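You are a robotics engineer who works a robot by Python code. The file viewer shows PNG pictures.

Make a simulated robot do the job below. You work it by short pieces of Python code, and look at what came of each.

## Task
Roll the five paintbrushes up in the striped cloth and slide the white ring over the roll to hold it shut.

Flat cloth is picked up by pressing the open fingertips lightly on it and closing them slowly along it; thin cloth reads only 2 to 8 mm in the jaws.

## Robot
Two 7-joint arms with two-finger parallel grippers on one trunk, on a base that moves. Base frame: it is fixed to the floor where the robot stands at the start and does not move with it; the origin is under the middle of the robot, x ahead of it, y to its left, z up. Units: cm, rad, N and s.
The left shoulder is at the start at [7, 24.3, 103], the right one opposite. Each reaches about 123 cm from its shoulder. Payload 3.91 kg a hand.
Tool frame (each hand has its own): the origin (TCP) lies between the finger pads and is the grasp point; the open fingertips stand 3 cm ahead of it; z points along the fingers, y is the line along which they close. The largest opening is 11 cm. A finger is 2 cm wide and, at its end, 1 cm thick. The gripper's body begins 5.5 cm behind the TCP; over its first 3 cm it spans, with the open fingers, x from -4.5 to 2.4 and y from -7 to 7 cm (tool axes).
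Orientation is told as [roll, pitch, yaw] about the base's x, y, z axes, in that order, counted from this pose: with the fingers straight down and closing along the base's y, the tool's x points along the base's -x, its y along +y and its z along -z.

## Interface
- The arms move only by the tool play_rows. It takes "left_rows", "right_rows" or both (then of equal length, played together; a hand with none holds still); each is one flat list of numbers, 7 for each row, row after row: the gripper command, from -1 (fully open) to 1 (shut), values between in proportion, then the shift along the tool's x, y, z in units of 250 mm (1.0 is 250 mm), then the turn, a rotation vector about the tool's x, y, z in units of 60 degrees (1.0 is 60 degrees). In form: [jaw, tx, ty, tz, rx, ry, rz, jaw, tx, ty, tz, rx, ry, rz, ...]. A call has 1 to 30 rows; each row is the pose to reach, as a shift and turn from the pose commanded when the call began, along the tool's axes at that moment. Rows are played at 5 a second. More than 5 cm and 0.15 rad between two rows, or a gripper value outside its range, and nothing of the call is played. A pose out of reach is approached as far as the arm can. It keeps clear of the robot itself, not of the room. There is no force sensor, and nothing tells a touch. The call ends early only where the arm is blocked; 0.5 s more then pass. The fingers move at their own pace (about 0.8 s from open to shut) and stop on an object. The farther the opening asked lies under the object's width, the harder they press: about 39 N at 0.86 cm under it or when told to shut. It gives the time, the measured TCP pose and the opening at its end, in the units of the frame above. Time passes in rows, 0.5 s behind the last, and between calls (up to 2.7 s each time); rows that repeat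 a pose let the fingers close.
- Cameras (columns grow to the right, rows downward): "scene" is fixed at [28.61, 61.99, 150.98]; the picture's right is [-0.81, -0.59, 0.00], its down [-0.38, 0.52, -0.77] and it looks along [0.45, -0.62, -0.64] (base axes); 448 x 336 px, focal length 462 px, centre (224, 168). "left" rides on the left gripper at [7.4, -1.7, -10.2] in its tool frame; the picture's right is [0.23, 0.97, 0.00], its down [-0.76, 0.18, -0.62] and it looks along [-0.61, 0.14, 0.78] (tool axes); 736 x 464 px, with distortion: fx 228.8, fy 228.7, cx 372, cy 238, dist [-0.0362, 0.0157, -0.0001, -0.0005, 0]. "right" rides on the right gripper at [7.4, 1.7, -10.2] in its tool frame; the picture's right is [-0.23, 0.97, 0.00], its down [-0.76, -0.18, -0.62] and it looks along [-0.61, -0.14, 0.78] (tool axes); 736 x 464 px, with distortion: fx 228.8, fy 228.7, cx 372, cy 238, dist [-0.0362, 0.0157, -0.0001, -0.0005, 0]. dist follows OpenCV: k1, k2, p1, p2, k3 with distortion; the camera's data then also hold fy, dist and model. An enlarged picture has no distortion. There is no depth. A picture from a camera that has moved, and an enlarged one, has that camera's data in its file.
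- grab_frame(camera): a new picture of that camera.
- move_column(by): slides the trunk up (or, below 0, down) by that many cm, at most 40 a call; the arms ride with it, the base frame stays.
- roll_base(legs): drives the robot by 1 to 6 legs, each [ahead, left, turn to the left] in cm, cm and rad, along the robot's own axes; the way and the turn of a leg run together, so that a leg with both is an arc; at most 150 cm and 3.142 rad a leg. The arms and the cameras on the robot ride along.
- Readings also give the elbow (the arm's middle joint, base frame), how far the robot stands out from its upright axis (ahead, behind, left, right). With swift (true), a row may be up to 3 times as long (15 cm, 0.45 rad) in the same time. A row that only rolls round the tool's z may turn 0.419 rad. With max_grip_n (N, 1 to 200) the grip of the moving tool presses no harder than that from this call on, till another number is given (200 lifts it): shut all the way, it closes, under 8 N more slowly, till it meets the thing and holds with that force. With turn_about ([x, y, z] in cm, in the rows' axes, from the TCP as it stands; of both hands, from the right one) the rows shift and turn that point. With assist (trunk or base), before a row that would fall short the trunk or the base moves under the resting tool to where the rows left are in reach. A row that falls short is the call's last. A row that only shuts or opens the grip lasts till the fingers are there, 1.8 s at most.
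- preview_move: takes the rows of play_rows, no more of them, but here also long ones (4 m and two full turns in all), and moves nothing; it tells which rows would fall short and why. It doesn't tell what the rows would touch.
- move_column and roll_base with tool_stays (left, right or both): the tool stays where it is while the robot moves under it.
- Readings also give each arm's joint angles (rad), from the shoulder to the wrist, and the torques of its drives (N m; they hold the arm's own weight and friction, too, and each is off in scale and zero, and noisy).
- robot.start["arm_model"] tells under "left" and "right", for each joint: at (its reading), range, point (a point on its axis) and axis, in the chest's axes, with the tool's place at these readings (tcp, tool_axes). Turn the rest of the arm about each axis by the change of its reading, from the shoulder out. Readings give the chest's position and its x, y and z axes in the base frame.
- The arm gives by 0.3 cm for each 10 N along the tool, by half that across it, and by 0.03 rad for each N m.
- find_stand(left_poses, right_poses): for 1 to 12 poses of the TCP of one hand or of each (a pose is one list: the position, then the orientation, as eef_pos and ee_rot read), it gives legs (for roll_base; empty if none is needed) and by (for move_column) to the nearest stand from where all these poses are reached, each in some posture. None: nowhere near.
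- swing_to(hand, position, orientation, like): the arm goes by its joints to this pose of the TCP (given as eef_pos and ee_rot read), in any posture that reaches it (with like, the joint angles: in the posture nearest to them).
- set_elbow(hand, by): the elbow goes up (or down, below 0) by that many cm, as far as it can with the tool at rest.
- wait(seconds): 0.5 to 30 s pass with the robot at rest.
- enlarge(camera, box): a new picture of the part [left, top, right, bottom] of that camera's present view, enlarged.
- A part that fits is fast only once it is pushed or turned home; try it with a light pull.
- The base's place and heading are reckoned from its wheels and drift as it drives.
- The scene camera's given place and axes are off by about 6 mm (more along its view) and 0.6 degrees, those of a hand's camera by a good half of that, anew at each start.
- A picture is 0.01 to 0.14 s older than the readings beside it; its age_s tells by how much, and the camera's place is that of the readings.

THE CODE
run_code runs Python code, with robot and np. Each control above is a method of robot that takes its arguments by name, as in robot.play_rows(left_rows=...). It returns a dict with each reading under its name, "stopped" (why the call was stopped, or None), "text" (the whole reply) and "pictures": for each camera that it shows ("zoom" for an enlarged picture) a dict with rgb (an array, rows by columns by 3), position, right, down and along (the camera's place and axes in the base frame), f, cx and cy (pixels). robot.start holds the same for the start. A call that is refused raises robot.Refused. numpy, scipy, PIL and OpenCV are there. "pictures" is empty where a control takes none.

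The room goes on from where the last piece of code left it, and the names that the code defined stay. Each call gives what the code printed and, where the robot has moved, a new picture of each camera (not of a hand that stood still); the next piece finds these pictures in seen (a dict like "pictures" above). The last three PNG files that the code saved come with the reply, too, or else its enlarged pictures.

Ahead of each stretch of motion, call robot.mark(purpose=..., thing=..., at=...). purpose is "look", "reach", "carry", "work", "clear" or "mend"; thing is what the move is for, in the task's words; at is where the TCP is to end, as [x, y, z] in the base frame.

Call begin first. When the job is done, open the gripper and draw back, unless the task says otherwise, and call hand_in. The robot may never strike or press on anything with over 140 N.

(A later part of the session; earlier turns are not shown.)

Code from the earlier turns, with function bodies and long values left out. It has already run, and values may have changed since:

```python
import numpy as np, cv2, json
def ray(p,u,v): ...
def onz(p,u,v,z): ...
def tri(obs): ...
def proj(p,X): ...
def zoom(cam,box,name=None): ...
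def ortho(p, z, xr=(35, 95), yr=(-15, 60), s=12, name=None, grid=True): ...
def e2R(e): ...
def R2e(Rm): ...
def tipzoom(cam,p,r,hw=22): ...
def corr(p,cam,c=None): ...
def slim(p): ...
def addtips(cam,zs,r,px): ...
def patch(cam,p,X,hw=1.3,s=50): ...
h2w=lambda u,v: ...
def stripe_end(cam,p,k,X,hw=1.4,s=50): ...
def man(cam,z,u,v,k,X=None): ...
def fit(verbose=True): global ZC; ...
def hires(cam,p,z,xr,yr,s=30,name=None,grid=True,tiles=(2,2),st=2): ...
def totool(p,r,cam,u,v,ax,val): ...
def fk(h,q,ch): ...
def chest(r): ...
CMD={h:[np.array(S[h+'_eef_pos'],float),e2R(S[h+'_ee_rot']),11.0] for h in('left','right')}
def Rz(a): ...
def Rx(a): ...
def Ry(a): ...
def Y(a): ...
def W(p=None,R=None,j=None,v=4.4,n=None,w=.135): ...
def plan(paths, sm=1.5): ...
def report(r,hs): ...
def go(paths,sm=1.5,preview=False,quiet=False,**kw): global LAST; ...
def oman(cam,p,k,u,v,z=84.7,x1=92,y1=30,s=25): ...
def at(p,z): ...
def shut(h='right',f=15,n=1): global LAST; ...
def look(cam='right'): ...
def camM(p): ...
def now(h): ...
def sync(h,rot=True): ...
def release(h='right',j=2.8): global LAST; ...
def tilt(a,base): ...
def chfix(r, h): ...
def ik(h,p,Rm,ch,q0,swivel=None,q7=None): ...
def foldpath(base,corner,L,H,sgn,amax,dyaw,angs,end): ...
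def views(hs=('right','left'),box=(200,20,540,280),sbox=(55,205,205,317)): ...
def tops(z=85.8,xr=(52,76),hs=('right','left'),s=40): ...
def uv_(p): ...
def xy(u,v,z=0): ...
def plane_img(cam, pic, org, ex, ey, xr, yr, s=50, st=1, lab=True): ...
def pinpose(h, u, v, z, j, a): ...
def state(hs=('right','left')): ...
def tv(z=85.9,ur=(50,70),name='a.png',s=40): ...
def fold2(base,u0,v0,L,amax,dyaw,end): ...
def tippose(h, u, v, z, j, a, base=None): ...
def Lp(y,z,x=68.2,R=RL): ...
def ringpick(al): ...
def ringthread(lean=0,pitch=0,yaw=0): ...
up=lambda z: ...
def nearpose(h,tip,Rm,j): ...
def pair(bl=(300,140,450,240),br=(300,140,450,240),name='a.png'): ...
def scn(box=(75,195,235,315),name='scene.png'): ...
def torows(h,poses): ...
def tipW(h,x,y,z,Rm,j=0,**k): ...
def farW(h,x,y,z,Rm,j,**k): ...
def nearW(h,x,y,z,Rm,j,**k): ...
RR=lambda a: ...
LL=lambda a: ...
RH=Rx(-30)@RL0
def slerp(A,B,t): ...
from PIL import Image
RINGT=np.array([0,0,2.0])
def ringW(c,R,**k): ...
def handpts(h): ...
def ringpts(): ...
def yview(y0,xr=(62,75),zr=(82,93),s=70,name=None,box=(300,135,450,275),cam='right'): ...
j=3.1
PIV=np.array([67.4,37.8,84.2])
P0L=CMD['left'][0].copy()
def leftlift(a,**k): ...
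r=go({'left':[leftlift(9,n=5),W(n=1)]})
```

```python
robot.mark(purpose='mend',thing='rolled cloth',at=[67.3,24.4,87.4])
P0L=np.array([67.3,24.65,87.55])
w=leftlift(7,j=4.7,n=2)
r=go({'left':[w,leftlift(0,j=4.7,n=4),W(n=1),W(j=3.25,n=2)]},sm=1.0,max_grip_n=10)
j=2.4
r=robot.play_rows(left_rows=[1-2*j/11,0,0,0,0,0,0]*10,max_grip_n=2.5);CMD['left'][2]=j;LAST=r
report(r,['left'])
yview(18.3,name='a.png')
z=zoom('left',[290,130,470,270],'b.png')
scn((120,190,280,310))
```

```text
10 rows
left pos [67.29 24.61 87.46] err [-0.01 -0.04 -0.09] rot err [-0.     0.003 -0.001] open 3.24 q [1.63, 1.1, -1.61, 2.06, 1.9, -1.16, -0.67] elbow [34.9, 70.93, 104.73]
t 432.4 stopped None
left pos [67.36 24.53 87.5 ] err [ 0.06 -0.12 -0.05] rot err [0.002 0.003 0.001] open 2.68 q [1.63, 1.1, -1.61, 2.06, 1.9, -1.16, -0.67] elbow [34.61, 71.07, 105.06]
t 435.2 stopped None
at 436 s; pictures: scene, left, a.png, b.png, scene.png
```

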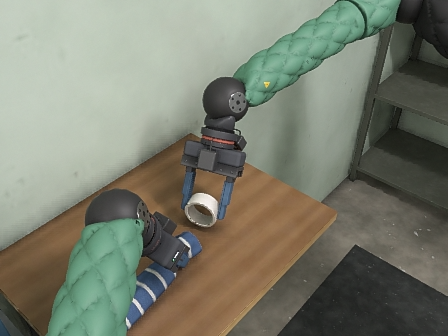

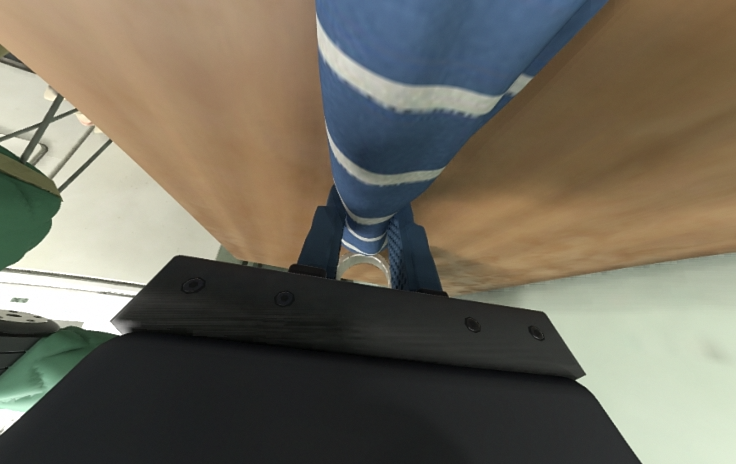

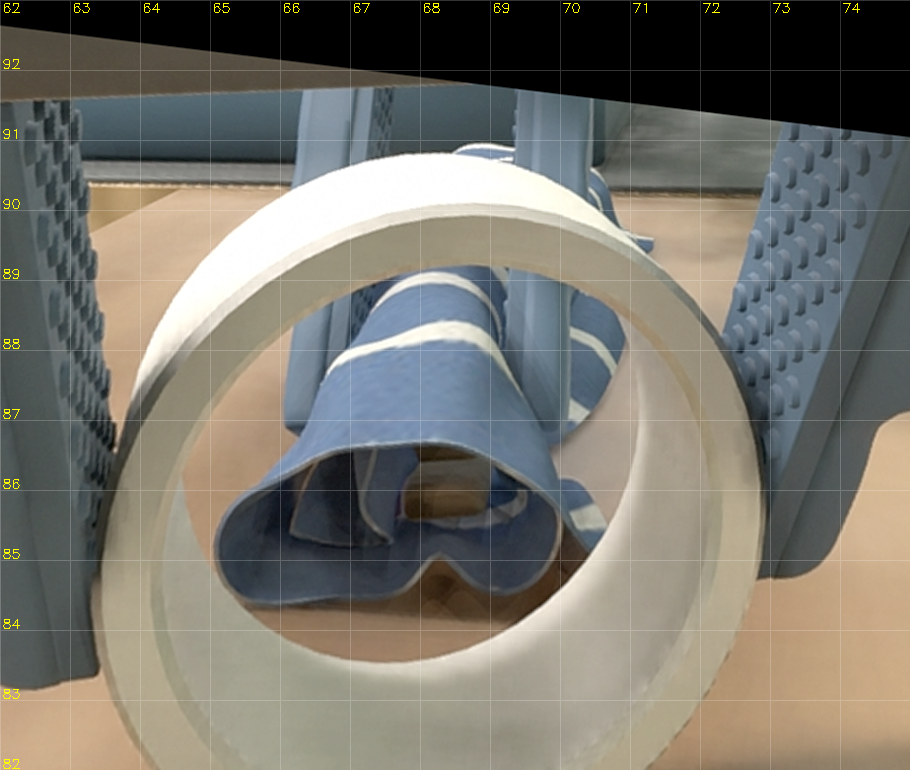

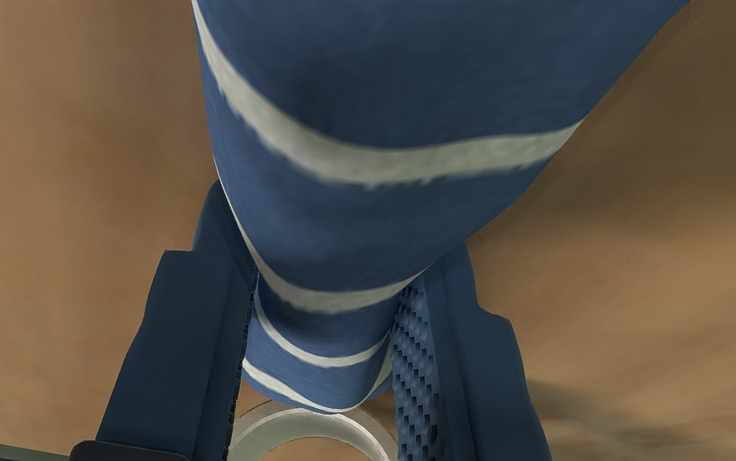

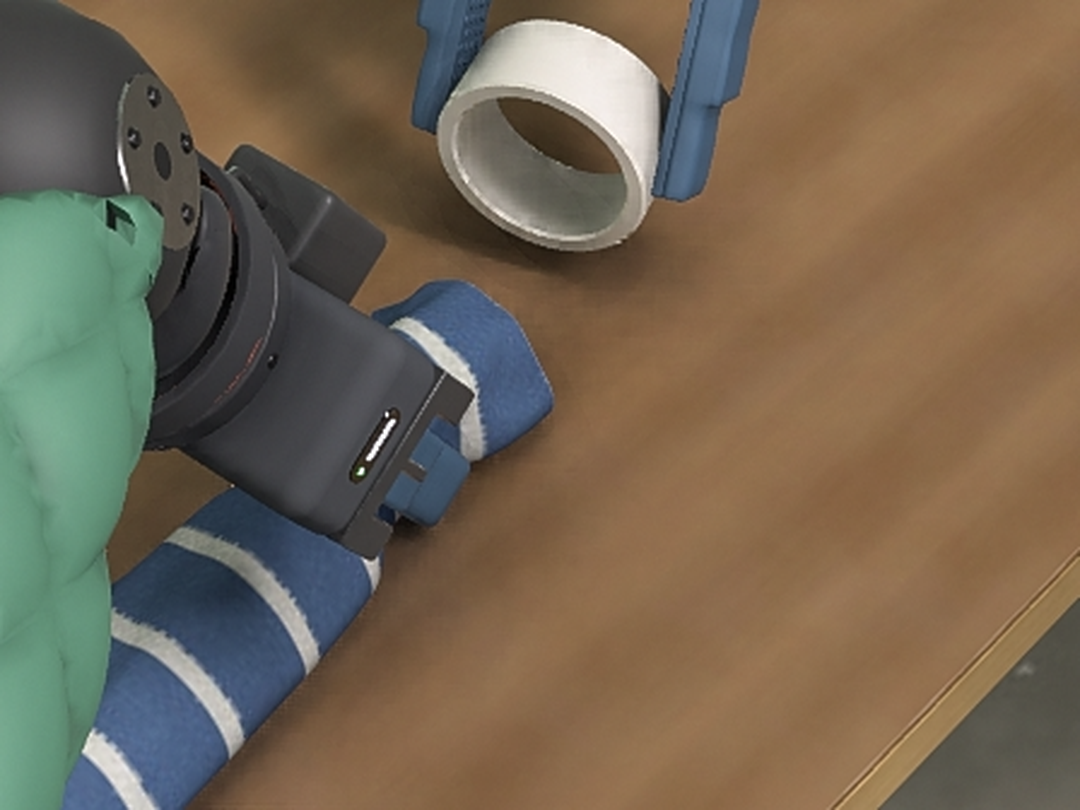

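```python
z=zoom('right',[335,175,420,240]);im=np.rot90(z['rgb'],2);im=(255*(im/255.)**.55).astype(np.uint8);Image.fromarray(im).resize((1104,int(1104*im.shape[0]/im.shape[1])),Image.LANCZOS).save('a.png')
z=zoom('left',[250,0,650,270],'b.png')
scn((80,215,240,335))
p=robot.grab_frame(camera='left');print(p['text'][:600])
```

```text
taken
at 436 s; pictures: a.png, b.png, scene.png
```

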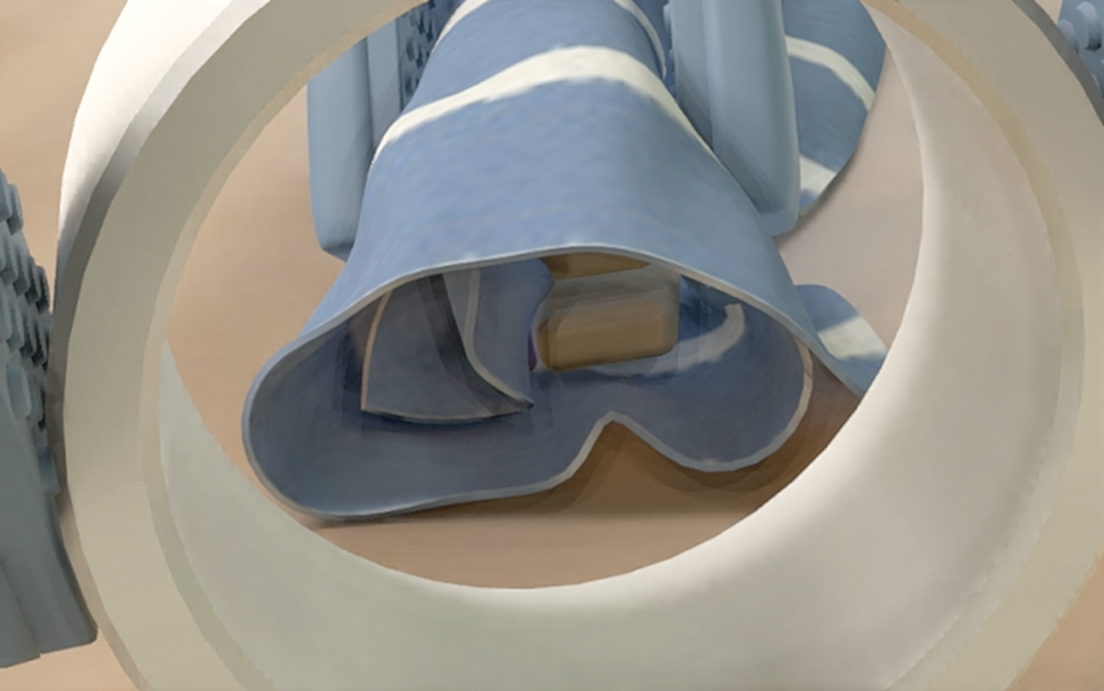

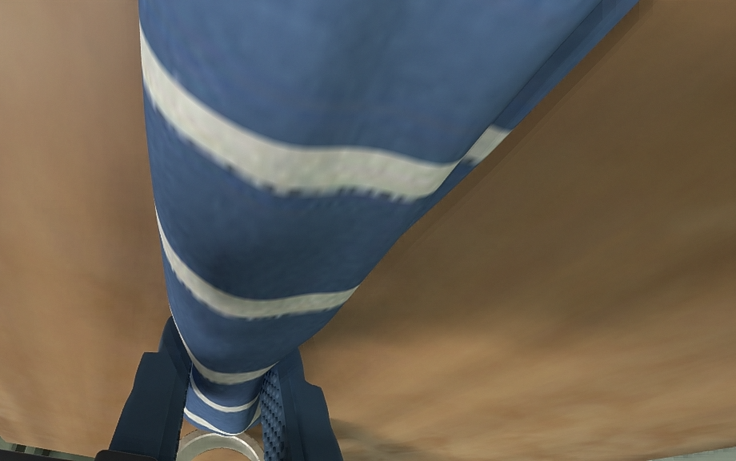

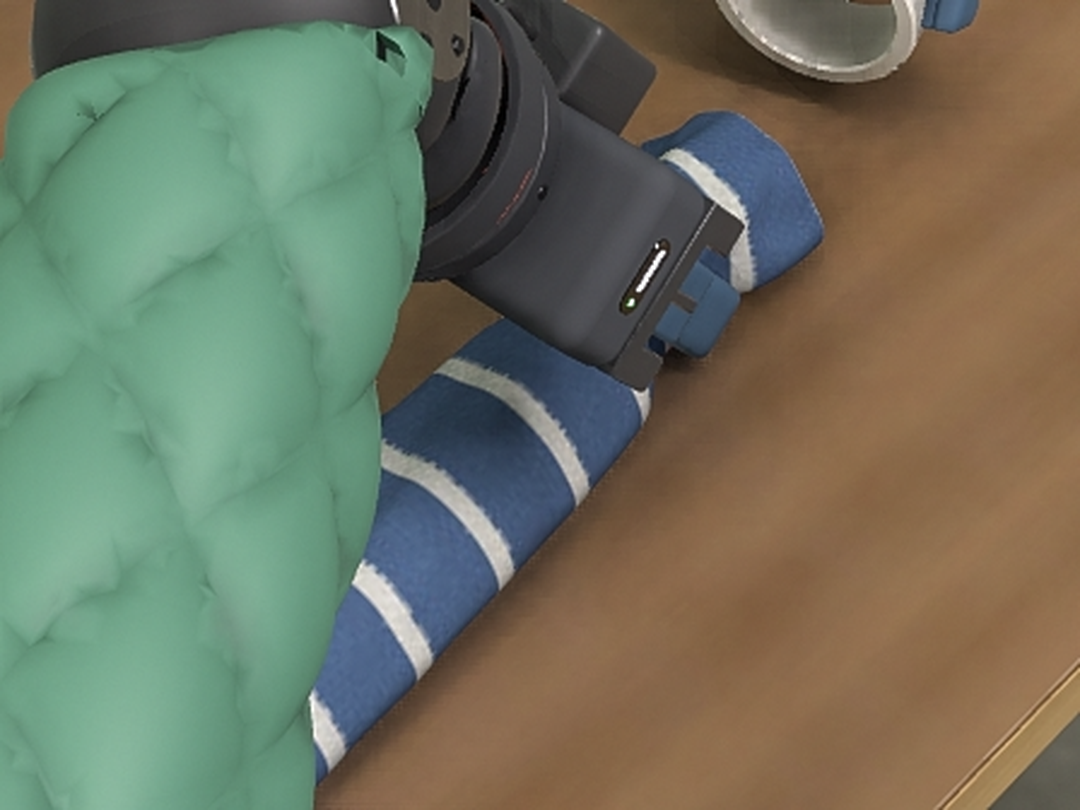

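```python
robot.mark(purpose='carry',thing='rolled cloth',at=[67.3,25.2,89.5])
r=go({'left':[leftlift(9,n=5),W(n=1)]})
yview(18.5,name='a.png')
z=zoom('left',[290,130,470,290],'b.png')
scn((120,190,280,310))
```

```text
8 rows
left pos [67.24 25.14 89.49] err [-0.06 -0.2  -0.08] rot err [0.004 0.005 0.001] open 2.69 q [1.6, 1.15, -1.57, 2.05, 2.03, -1.09, -0.77] elbow [32.29, 72.22, 104.3]
t 437.8 stopped None
at 439 s; pictures: scene, left, a.png, b.png, scene.png
```

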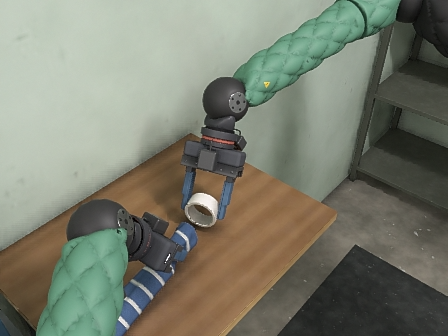

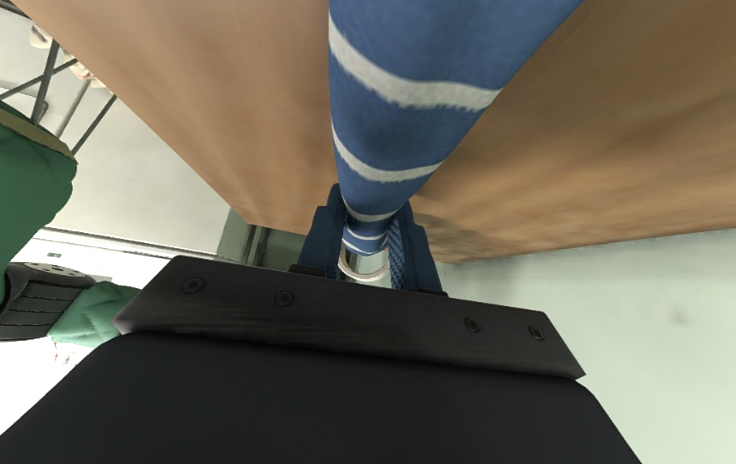

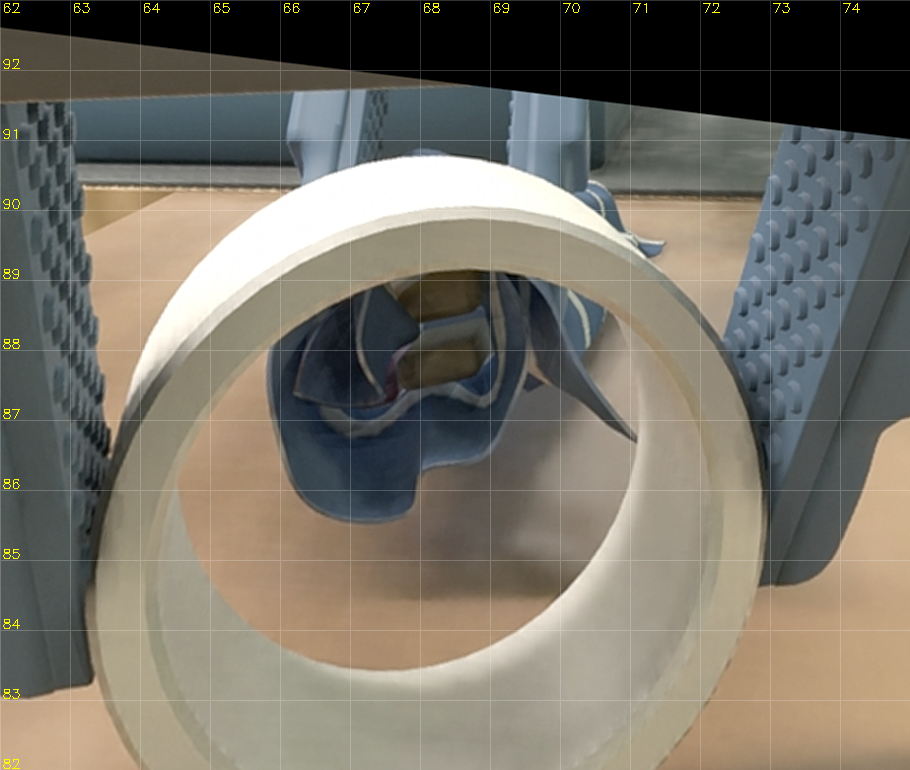

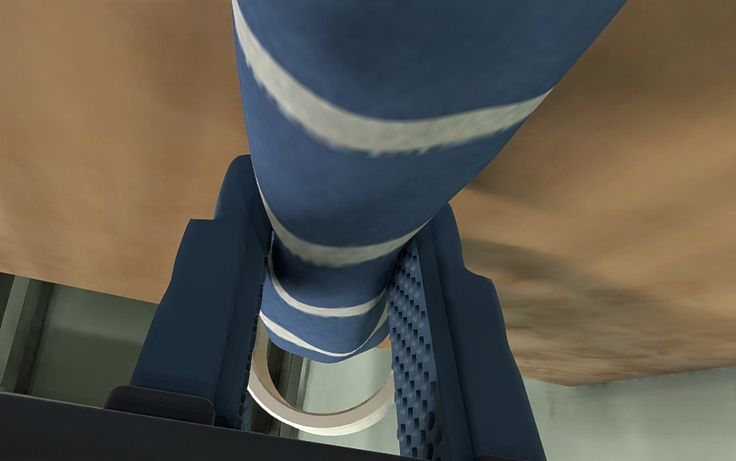

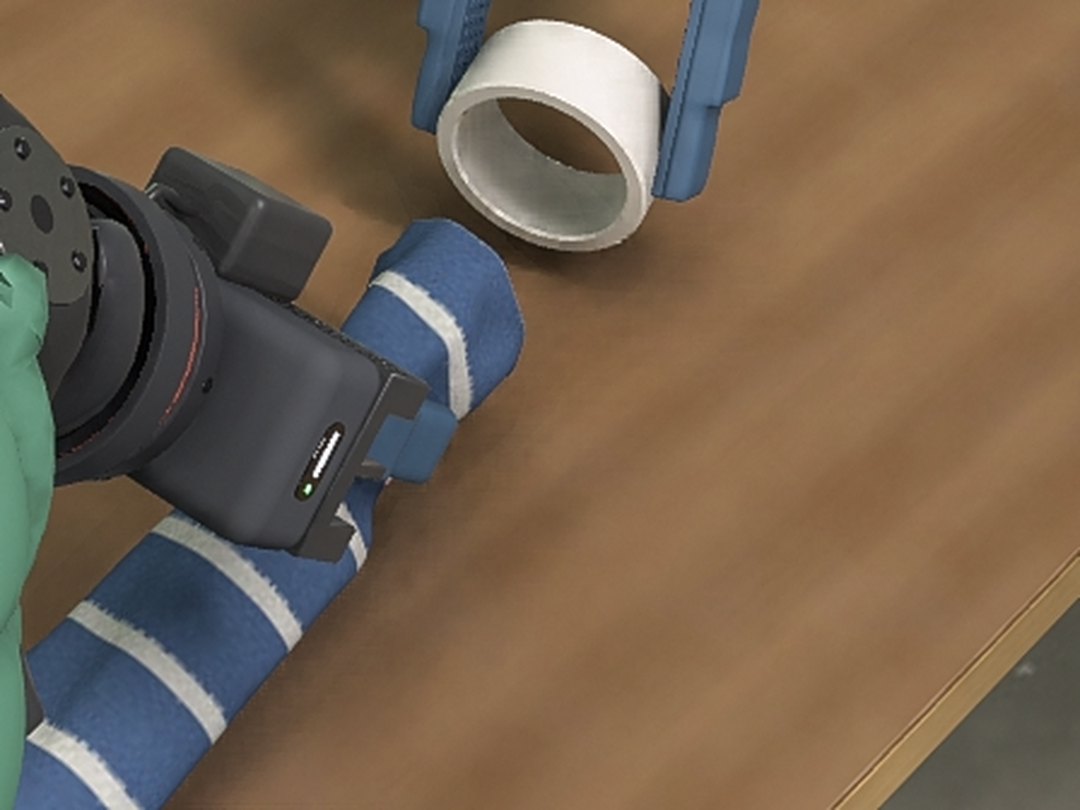

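```python
ps=corr(robot.grab_frame(camera='scene')['pictures']['scene'],'scene')
for (u,v,z) in [(445,218,89.3),(523,330,87.7),(490,245,89.5)]:
    print(onz(ps,120+u/6.75,190+v/6.75,z).round(2))
robot.mark(purpose='work',thing='white ring',at=[69.9,14.4,89.4])
RT=ringthread(0,0,20)
r=go({'right':[ringW((69.5,15.5,87.75),RT,n=4),W(n=1)]},sm=1)
def ringc():
    p,R,_=now('right');return (p+R@RINGT).round(2)
print(ringc())
yview(18.6,name='a.png',zr=(83,93))
z=zoom('left',[310,190,420,290],'b.png')
scn((160,195,240,255))
```

```text
[68.68 18.46 89.3 ]
[65.4  19.26 87.7 ]
[66.94 18.65 89.5 ]
6 rows
right pos [69.9  14.31 89.37] err [-0.02 -0.36  0.2 ] rot err [-0.002 -0.003  0.003] open 6.27 q [1.79, 0.45, -1.81, 1.8, -0.98, 0.9, 2.34] elbow [56.12, -44.59, 113.78]
t 443.2 stopped None
[69.52 15.38 87.67]
at 445 s; pictures: scene, right, a.png, b.png, scene.png
```

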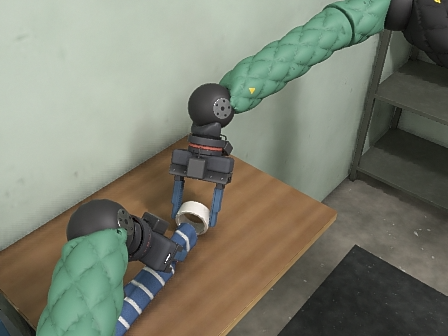

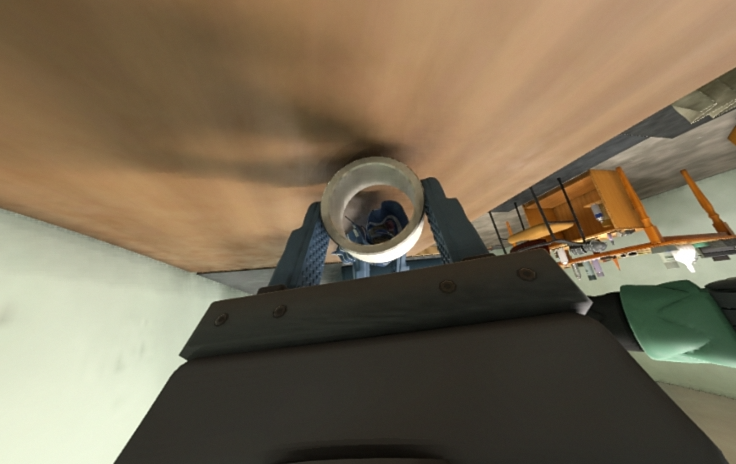

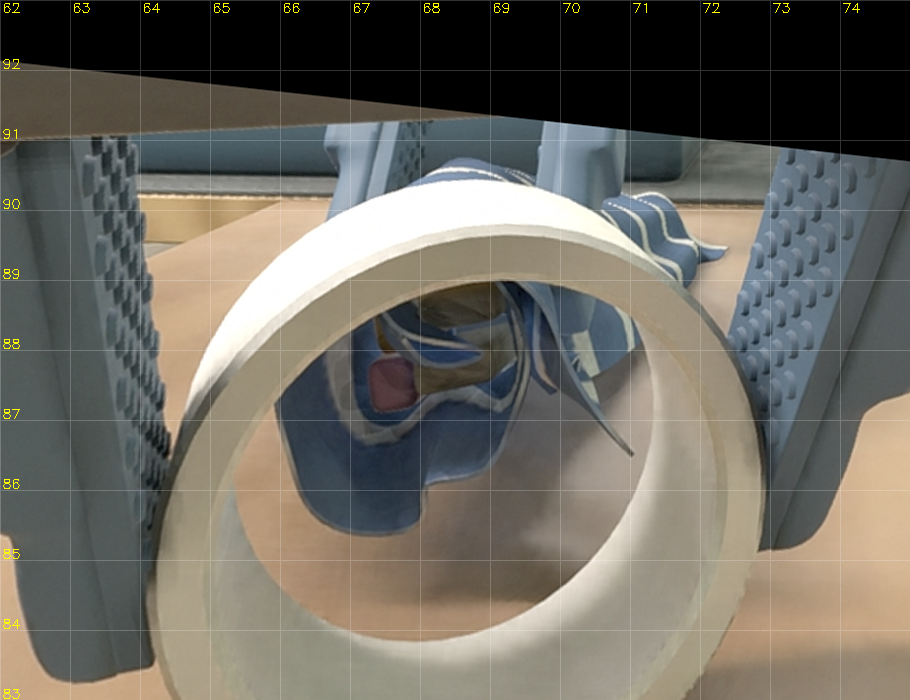

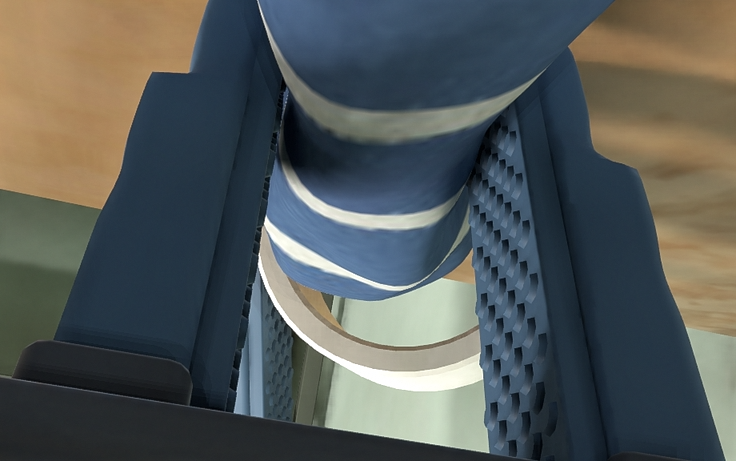

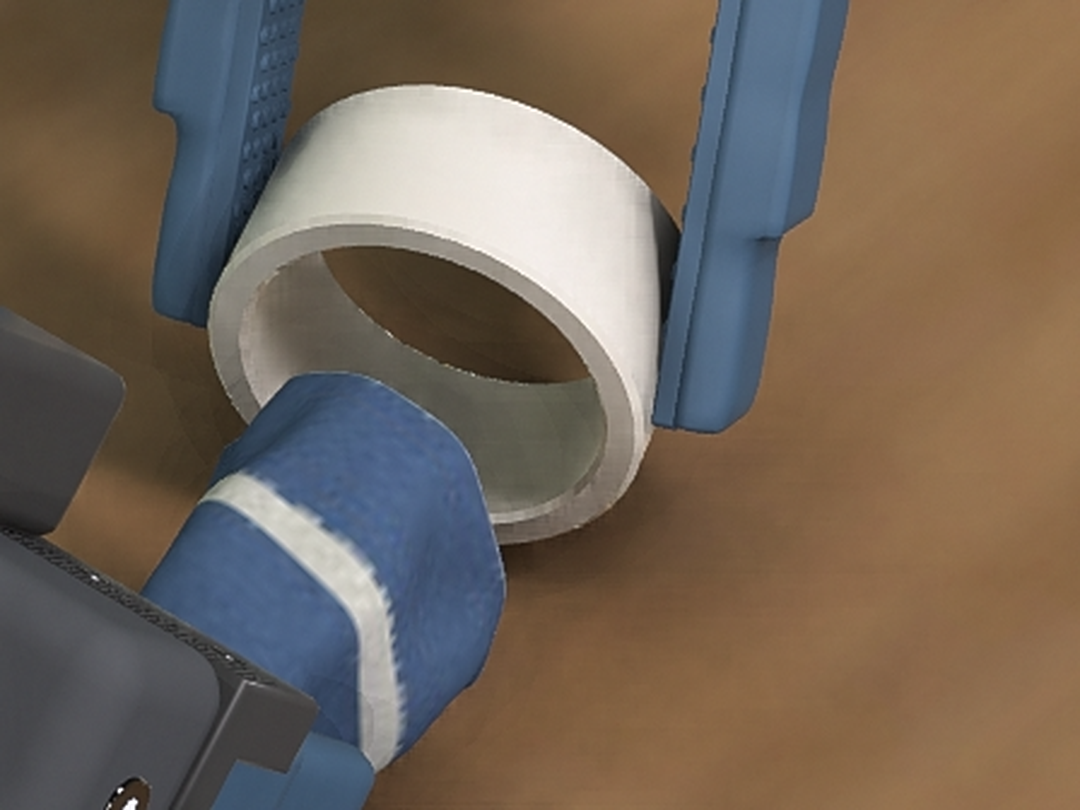

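```python
def frontW(c,yaw,pitch=0,**k):
    R=ringthread(0,pitch,yaw);ax=Rz(yaw)@Rx(-pitch)@np.array([0,1.,0])
    return ringW(np.array(c,float)-1.43*ax+np.array([0,.1,.05]),R,**k)
def ringfront():
    p,R,_=now('right');a=-R@np.array([np.sin(np.radians(55)),0,-np.cos(np.radians(55))]);return (p+R@RINGT+1.43*a).round(2)
robot.mark(purpose='work',thing='white ring',at=[70.6,16.2,89.7])
r=go({'right':[frontW((69.3,17.2,88.0),27,n=2.5),frontW((69.3,18.45,88.05),30,n=2.5),W(n=1)],'left':[leftlift(11,n=2.5),W(n=2.5),W(n=1)]},sm=1)
print(ringfront())
yview(18.8,name='a.png',zr=(83,93))
z=zoom('left',[310,190,420,290],'b.png')
scn((150,195,230,255))
```

```text
7 rows
right pos [70.65 16.29 89.67] err [ 0.03 -0.28  0.15] rot err [-0.002 -0.001  0.002] open 6.27 q [1.75, 0.4, -1.75, 1.71, -0.92, 1.03, 2.15] elbow [57.79, -41.74, 111.91]
left pos [67.28 25.37 90.01] err [-0.02 -0.16  0.01] rot err [ 0.006 -0.002  0.004] open 2.67 q [1.59, 1.16, -1.56, 2.05, 2.05, -1.07, -0.79] elbow [32.27, 72.24, 104.08]
t 446.1 stopped None
[69.27 18.51 87.93]
at 447 s; pictures: scene, right, left, a.png, b.png, scene.png
```

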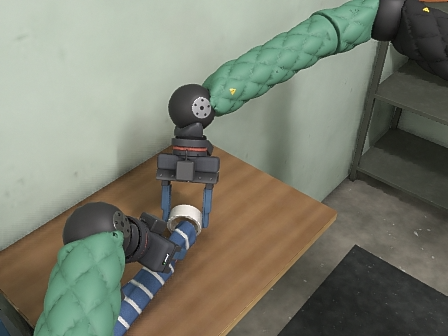

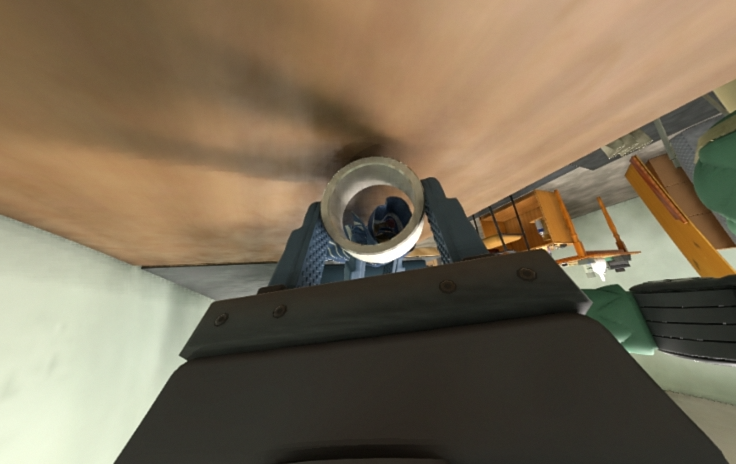

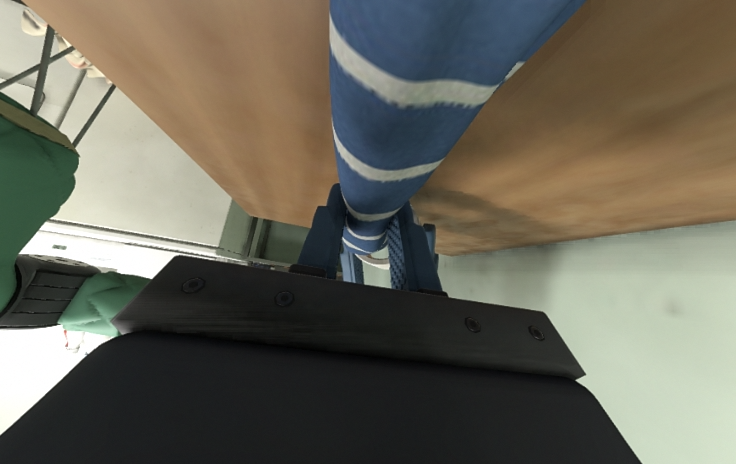

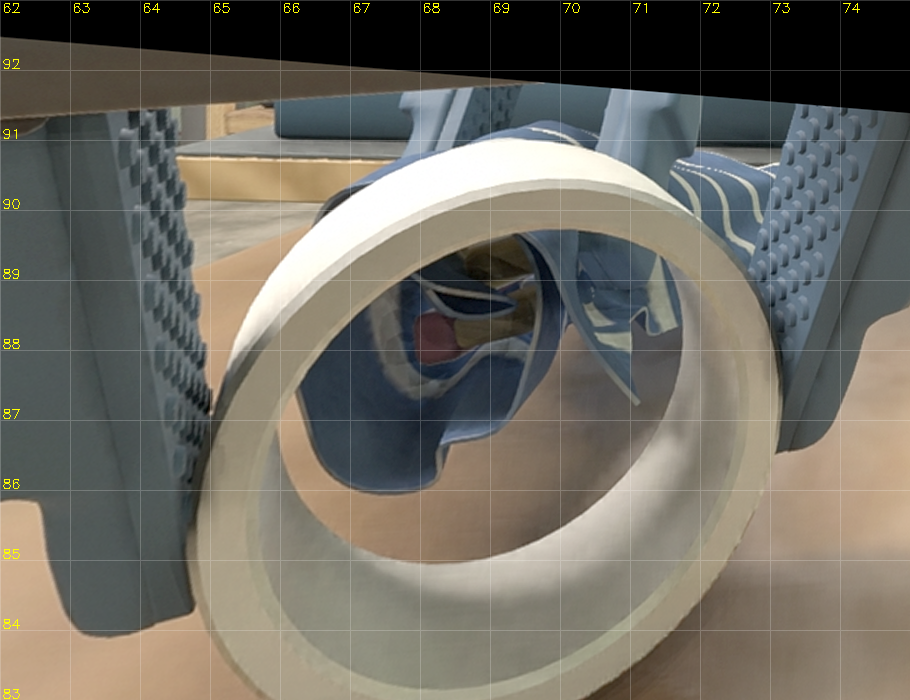

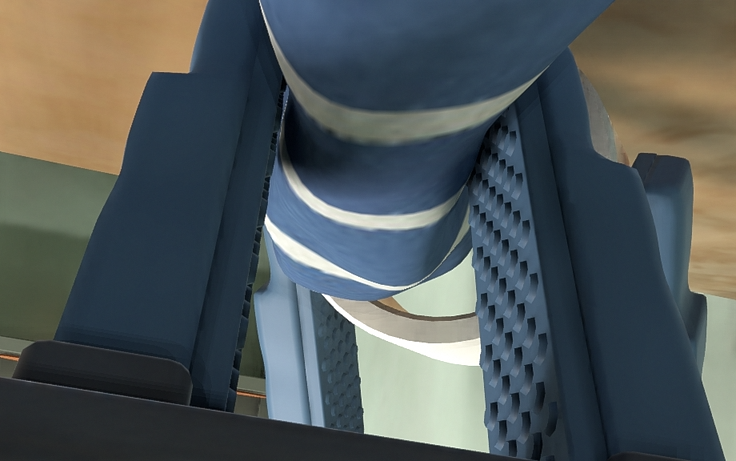

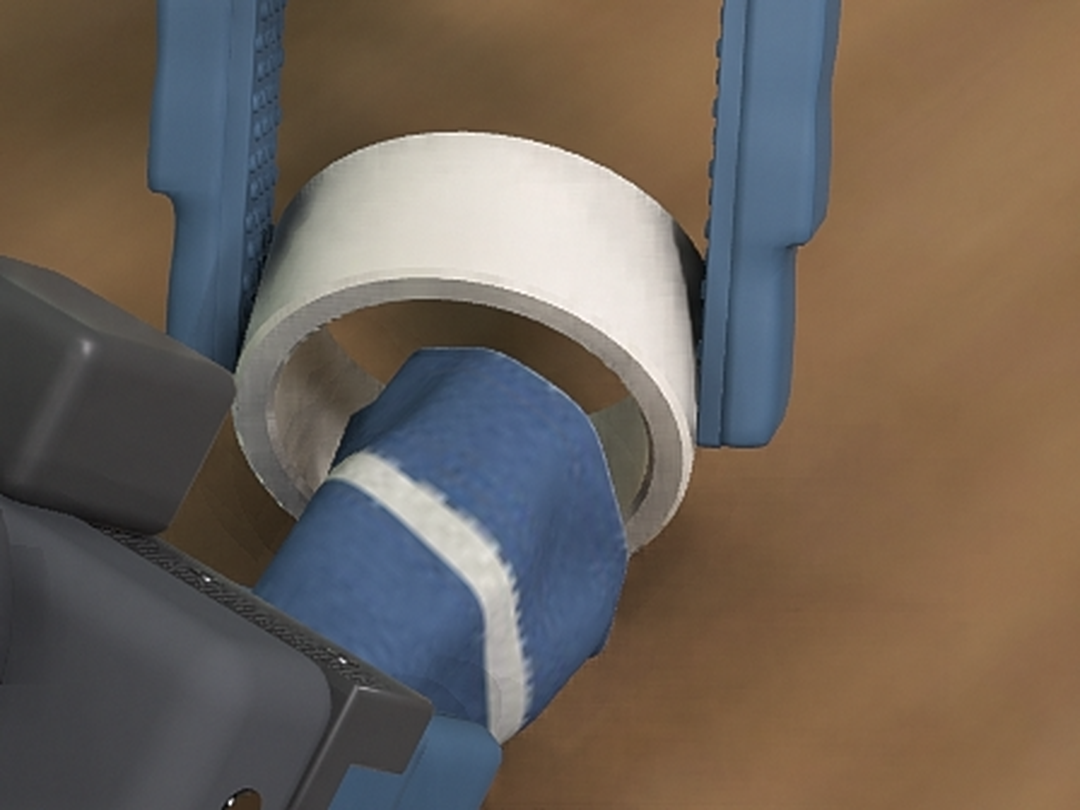

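```python
p3,R3,pic3=now('right');c3=corr(pic3,'right')['position'];off=R3.T@(c3-p3);print(c3,off,p3)
c2=np.array([69.9,14.31,89.37])+ringthread(0,0,20)@off;c1=np.array([69.17,12.07,90.12])+ringthread(0,0,15)@off
c3b=np.array([70.65,16.29,89.67])+ringthread(0,0,30)@off
print(c1,c2,c3b)
def mv(P): return np.array([67.28,25.37,90.01])+Rx(-2)@(np.array(P)-np.array([67.24,25.14,89.49]))
def tri2(rs):
    A=np.zeros((3,3));b=np.zeros(3)
    for o,q in rs:
        d=(q-o)/np.linalg.norm(q-o);M=np.eye(3)-np.outer(d,d);A+=M;b+=M@o
    return np.linalg.solve(A,b).round(2)
for n,a,b in [('notch',(68.05,86.1),(68.3,86.65)),('hem',(71.05,86.5),(71.12,87.22)),('lobe',(67.3,85.35),(67.6,85.95)),('pink',(67.6,87.5),(68.25,88.2)),('farlow',(68.9,86.35),(69.1,86.85))]:
    print(n,tri2([(mv(c2),mv([a[0],18.6,a[1]])),(c3,np.array([b[0],18.8,b[1]]))]))
ps=corr(robot.grab_frame(camera='scene')['pictures']['scene'],'scene')
def sray(u,v): o,d=ray(ps,150+u/13.5,195+v/13.5);return (o,o+d)
for n,s,b in [('shoulder',(585,412),(66.6,90.15)),('lobe',(600,655),(67.2,86.0)),('near',(626,555),(66.25,87.5))]:
    print(n,tri2([sray(*s),(c3,np.array([b[0],18.8,b[1]]))]))
# ring's front rim as the scene camera should see it
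rp=np.array([p3+R3@q for q in ringpts()]);uv=(proj(ps,rp)-[150,195])*13.5
im=np.array(Image.open('scene.png'))
for u,v in uv: cv2.circle(im,(int(u),int(v)),3,(255,0,0),-1)
Image.fromarray(im).save('scene.png')
```

```text
[75.34113947  4.73909032 93.81050682] [  7.71332502   1.60539518 -10.53360216] [70.56821264 16.24448884 89.58269112]
[70.81836559 -0.28455478 94.32444027] [72.61886346  2.14612255 93.57444027] [75.43979296  4.78304487 93.87444027]
notch [67.73 19.95 86.15]
hem [71.07 18.98 87.13]
lobe [66.84 20.2  85.22]
pink [66.64 21.98 86.93]
farlow [68.71 19.71 86.51]
shoulder [66.56 18.87 90.13]
lobe [66.61 19.23 85.63]
near [66.18 18.76 87.49]
at 450 s; pictures: scene.png
```

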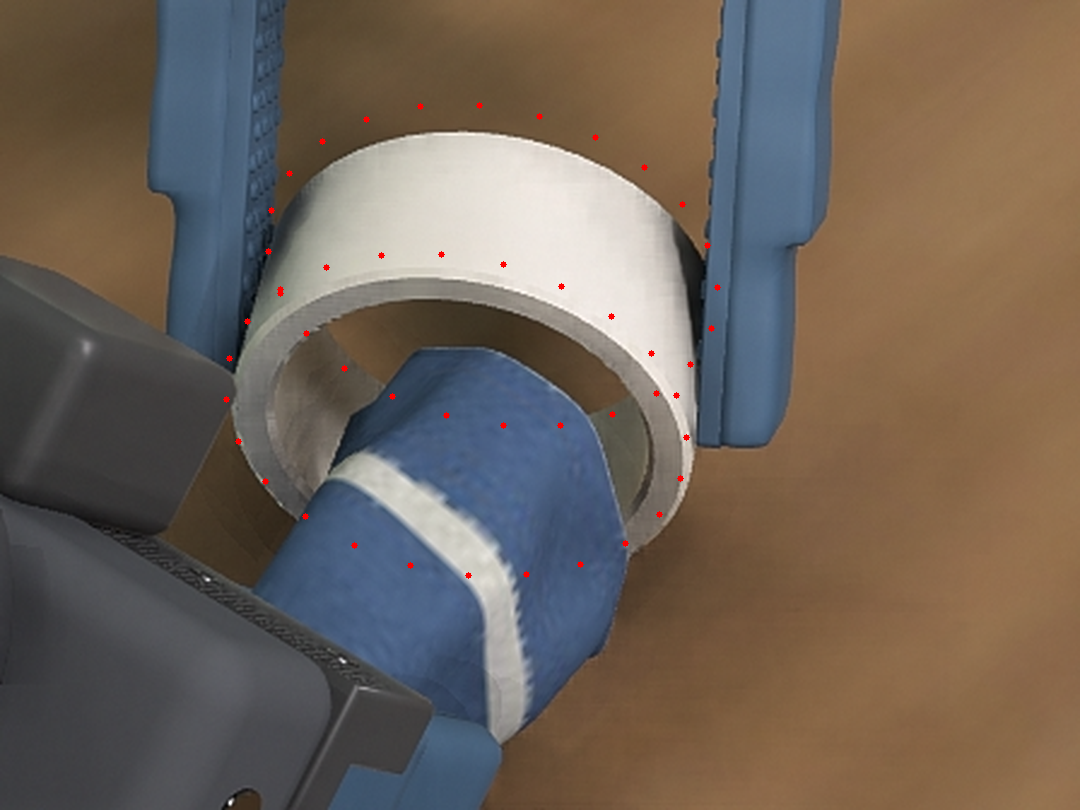

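```python
zp=zoom('right',[310,148,440,272]);pc=corr(zp,'right');print(zp['rgb'].shape)
p3,R3,_=now('right')
def circ(c,tilt,s,rad,n=90):
    a=np.array([np.sin(np.radians(55+tilt)),0,-np.cos(np.radians(55+tilt))]);u=np.array([0,1.,0]);v=np.cross(a,u)
    t=np.linspace(0,2*np.pi,n,endpoint=False)[:,None]
    return p3+(np.array(c)+s*1.425*a+rad*(np.cos(t)*u+np.sin(t)*v))@R3.T
def drawring(c,tilt,name):
    im=cv2.resize(zp['rgb'],None,fx=2,fy=2,interpolation=cv2.INTER_CUBIC)
    for s,rad,col in[(1,3.2,(255,0,0)),(1,2.585,(255,0,0)),(-1,3.2,(0,255,0)),(-1,2.585,(0,255,0))]:
        for u,v in proj(pc,circ(c,tilt,s,rad))*2+.5: cv2.circle(im,(int(u),int(v)),1,col,-1)
    Image.fromarray(im).save(name)
drawring(RINGT+np.array([-.82,0,.57])*.3,0,'a.png')
```

```text
(461, 736, 3)
at 453 s; pictures: a.png
```

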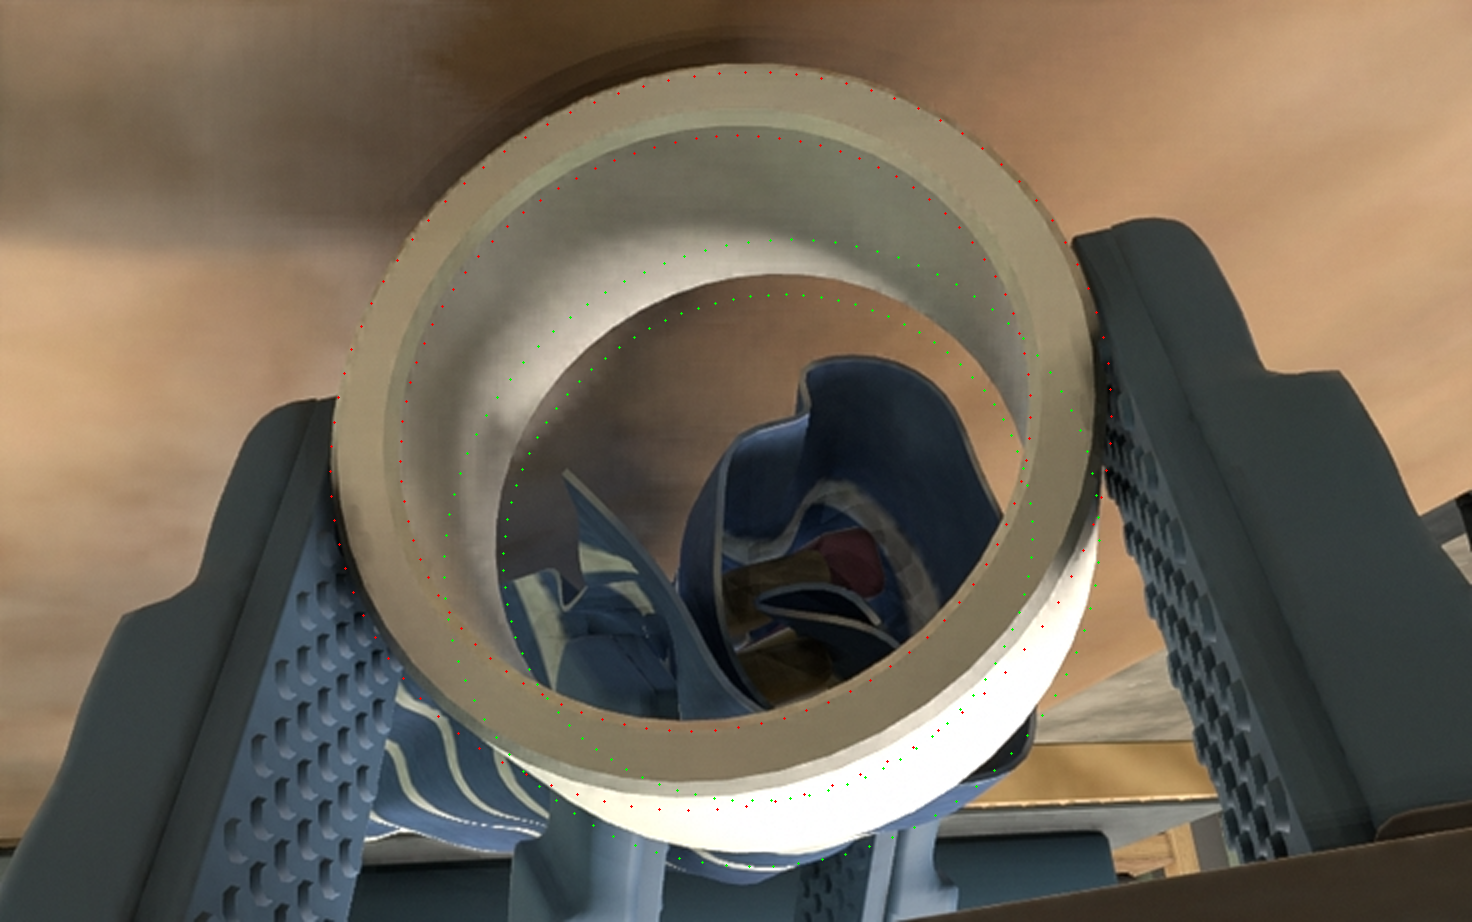

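```python
def fW(c,yaw,pitch=0,**k):
    ax=Rz(yaw)@Rx(-pitch)@np.array([0,1.,0])
    return frontW(np.array(c,float)-.33*ax+np.array([0,0,.3]),yaw,pitch,**k)
def rfront():
    p,R,_=now('right');a=-R@np.array([np.sin(np.radians(55)),0,-np.cos(np.radians(55))]);return (p+R@RINGT+1.73*a-[0,0,.17]).round(2)
robot.mark(purpose='work',thing='white ring',at=[68.0,16.7,89.4])
r=go({'right':[fW((69.05,18.8,88.3),30,n=2),fW((68.3,19.2,88.3),28,n=2),fW((67.55,19.4,88.25),23,n=2.5),fW((67.3,19.45,87.55),16,n=3),W(n=1)]},sm=.6)
print(rfront())
def rv(name='a.png',box=(310,148,440,272)):
    z=zoom('right',list(box));im=np.rot90(z['rgb'],2)[:,100:640];im=(255*(im/255.)**.65).astype(np.uint8);Image.fromarray(im).resize((1080,922),Image.LANCZOS).save(name)
rv()
z=zoom('left',[310,190,420,290],'b.png')
scn((150,195,230,255))
```

```text
12 rows
right pos [68.1  16.71 89.63] err [-0.03 -0.3   0.31] rot err [0.001 0.002 0.004] open 6.27 q [1.82, 0.42, -1.83, 1.83, -1.01, 0.82, 2.47] elbow [56.48, -43.06, 115.35]
t 455.8 stopped None
[67.17 19.47 87.62]
at 457 s; pictures: scene, right, a.png, b.png, scene.png
```

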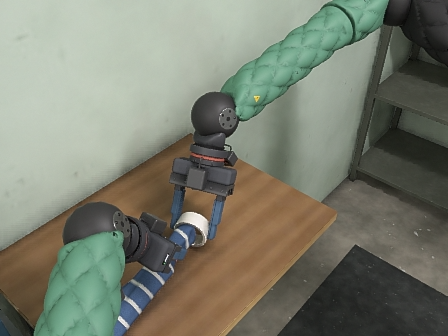

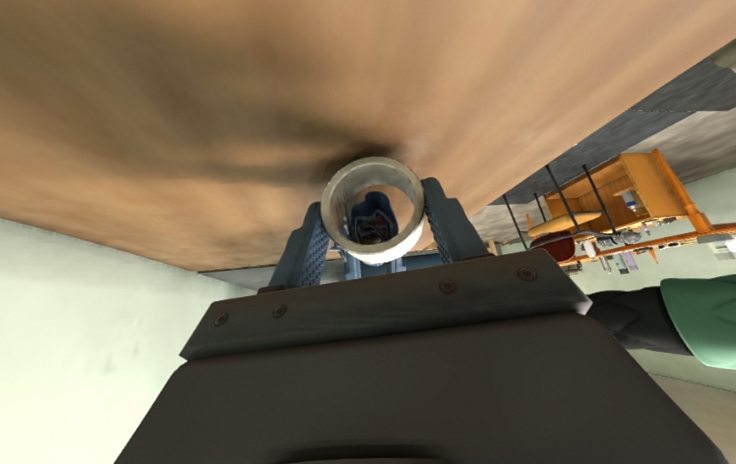

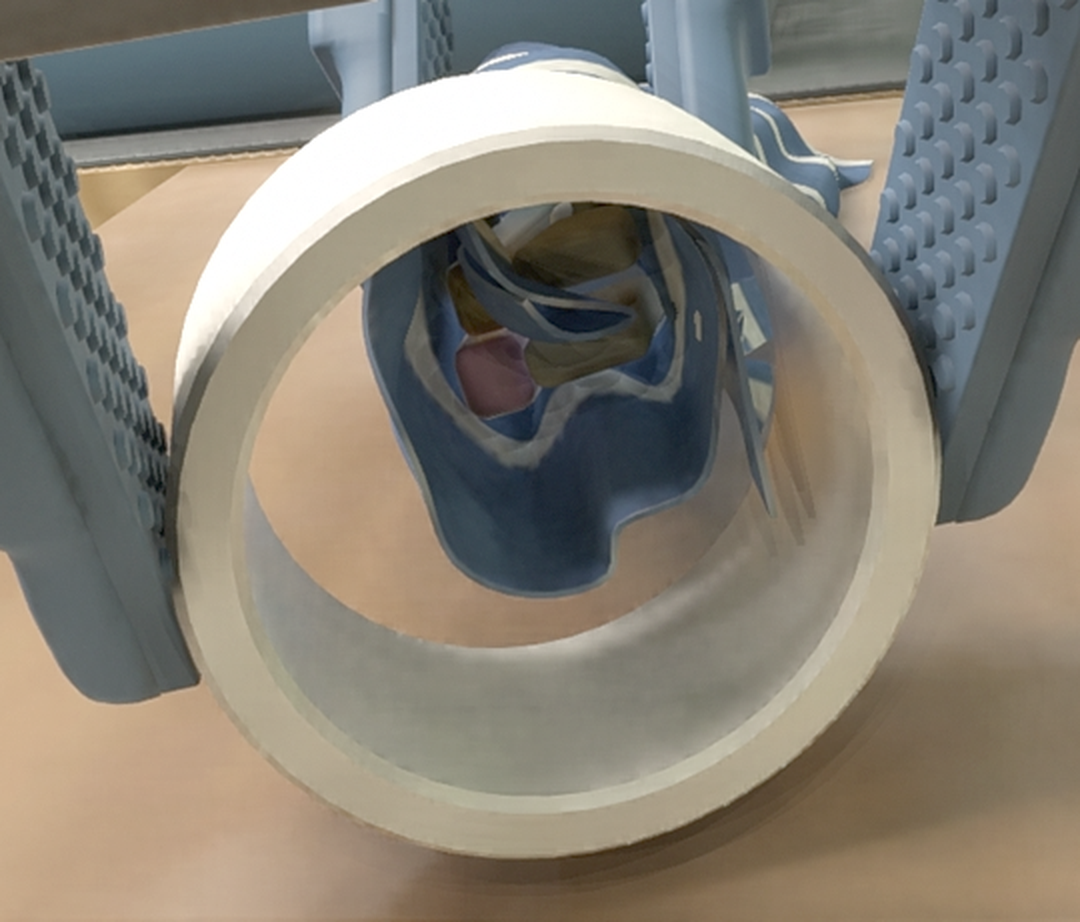

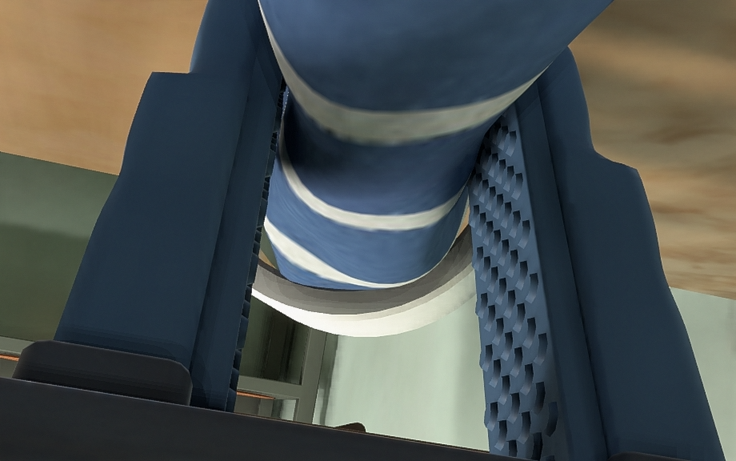

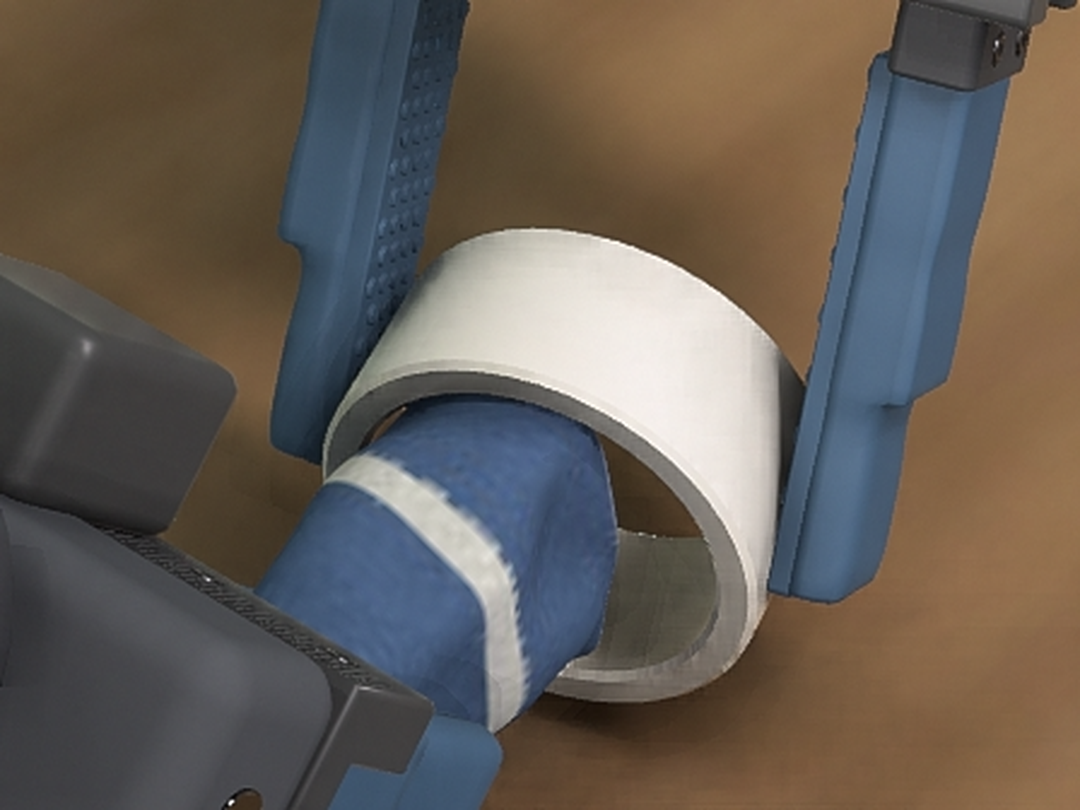

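```python
robot.mark(purpose='work',thing='white ring',at=[67.6,19.2,89.8])
r=go({'right':[fW((67.35,19.6,87.3),14,n=1.5),fW((67.35,20.7,87.35),8,n=3),fW((67.5,22.15,87.85),2,n=3.5),W(n=1)]},sm=.8)
print(rfront())
rv()
z=zoom('left',[310,190,420,290],'b.png')
scn((145,200,225,260))
```

```text
10 rows
right pos [67.53 19.25 89.82] err [-0.1  -0.34  0.2 ] rot err [ 0.    -0.002  0.003] open 6.27 q [1.93, 0.36, -1.94, 1.88, -1.13, 0.64, 2.83] elbow [55.95, -40.47, 120.79]
t 459.5 stopped None
[67.37 22.29 87.85]
at 461 s; pictures: scene, right, a.png, b.png, scene.png
```

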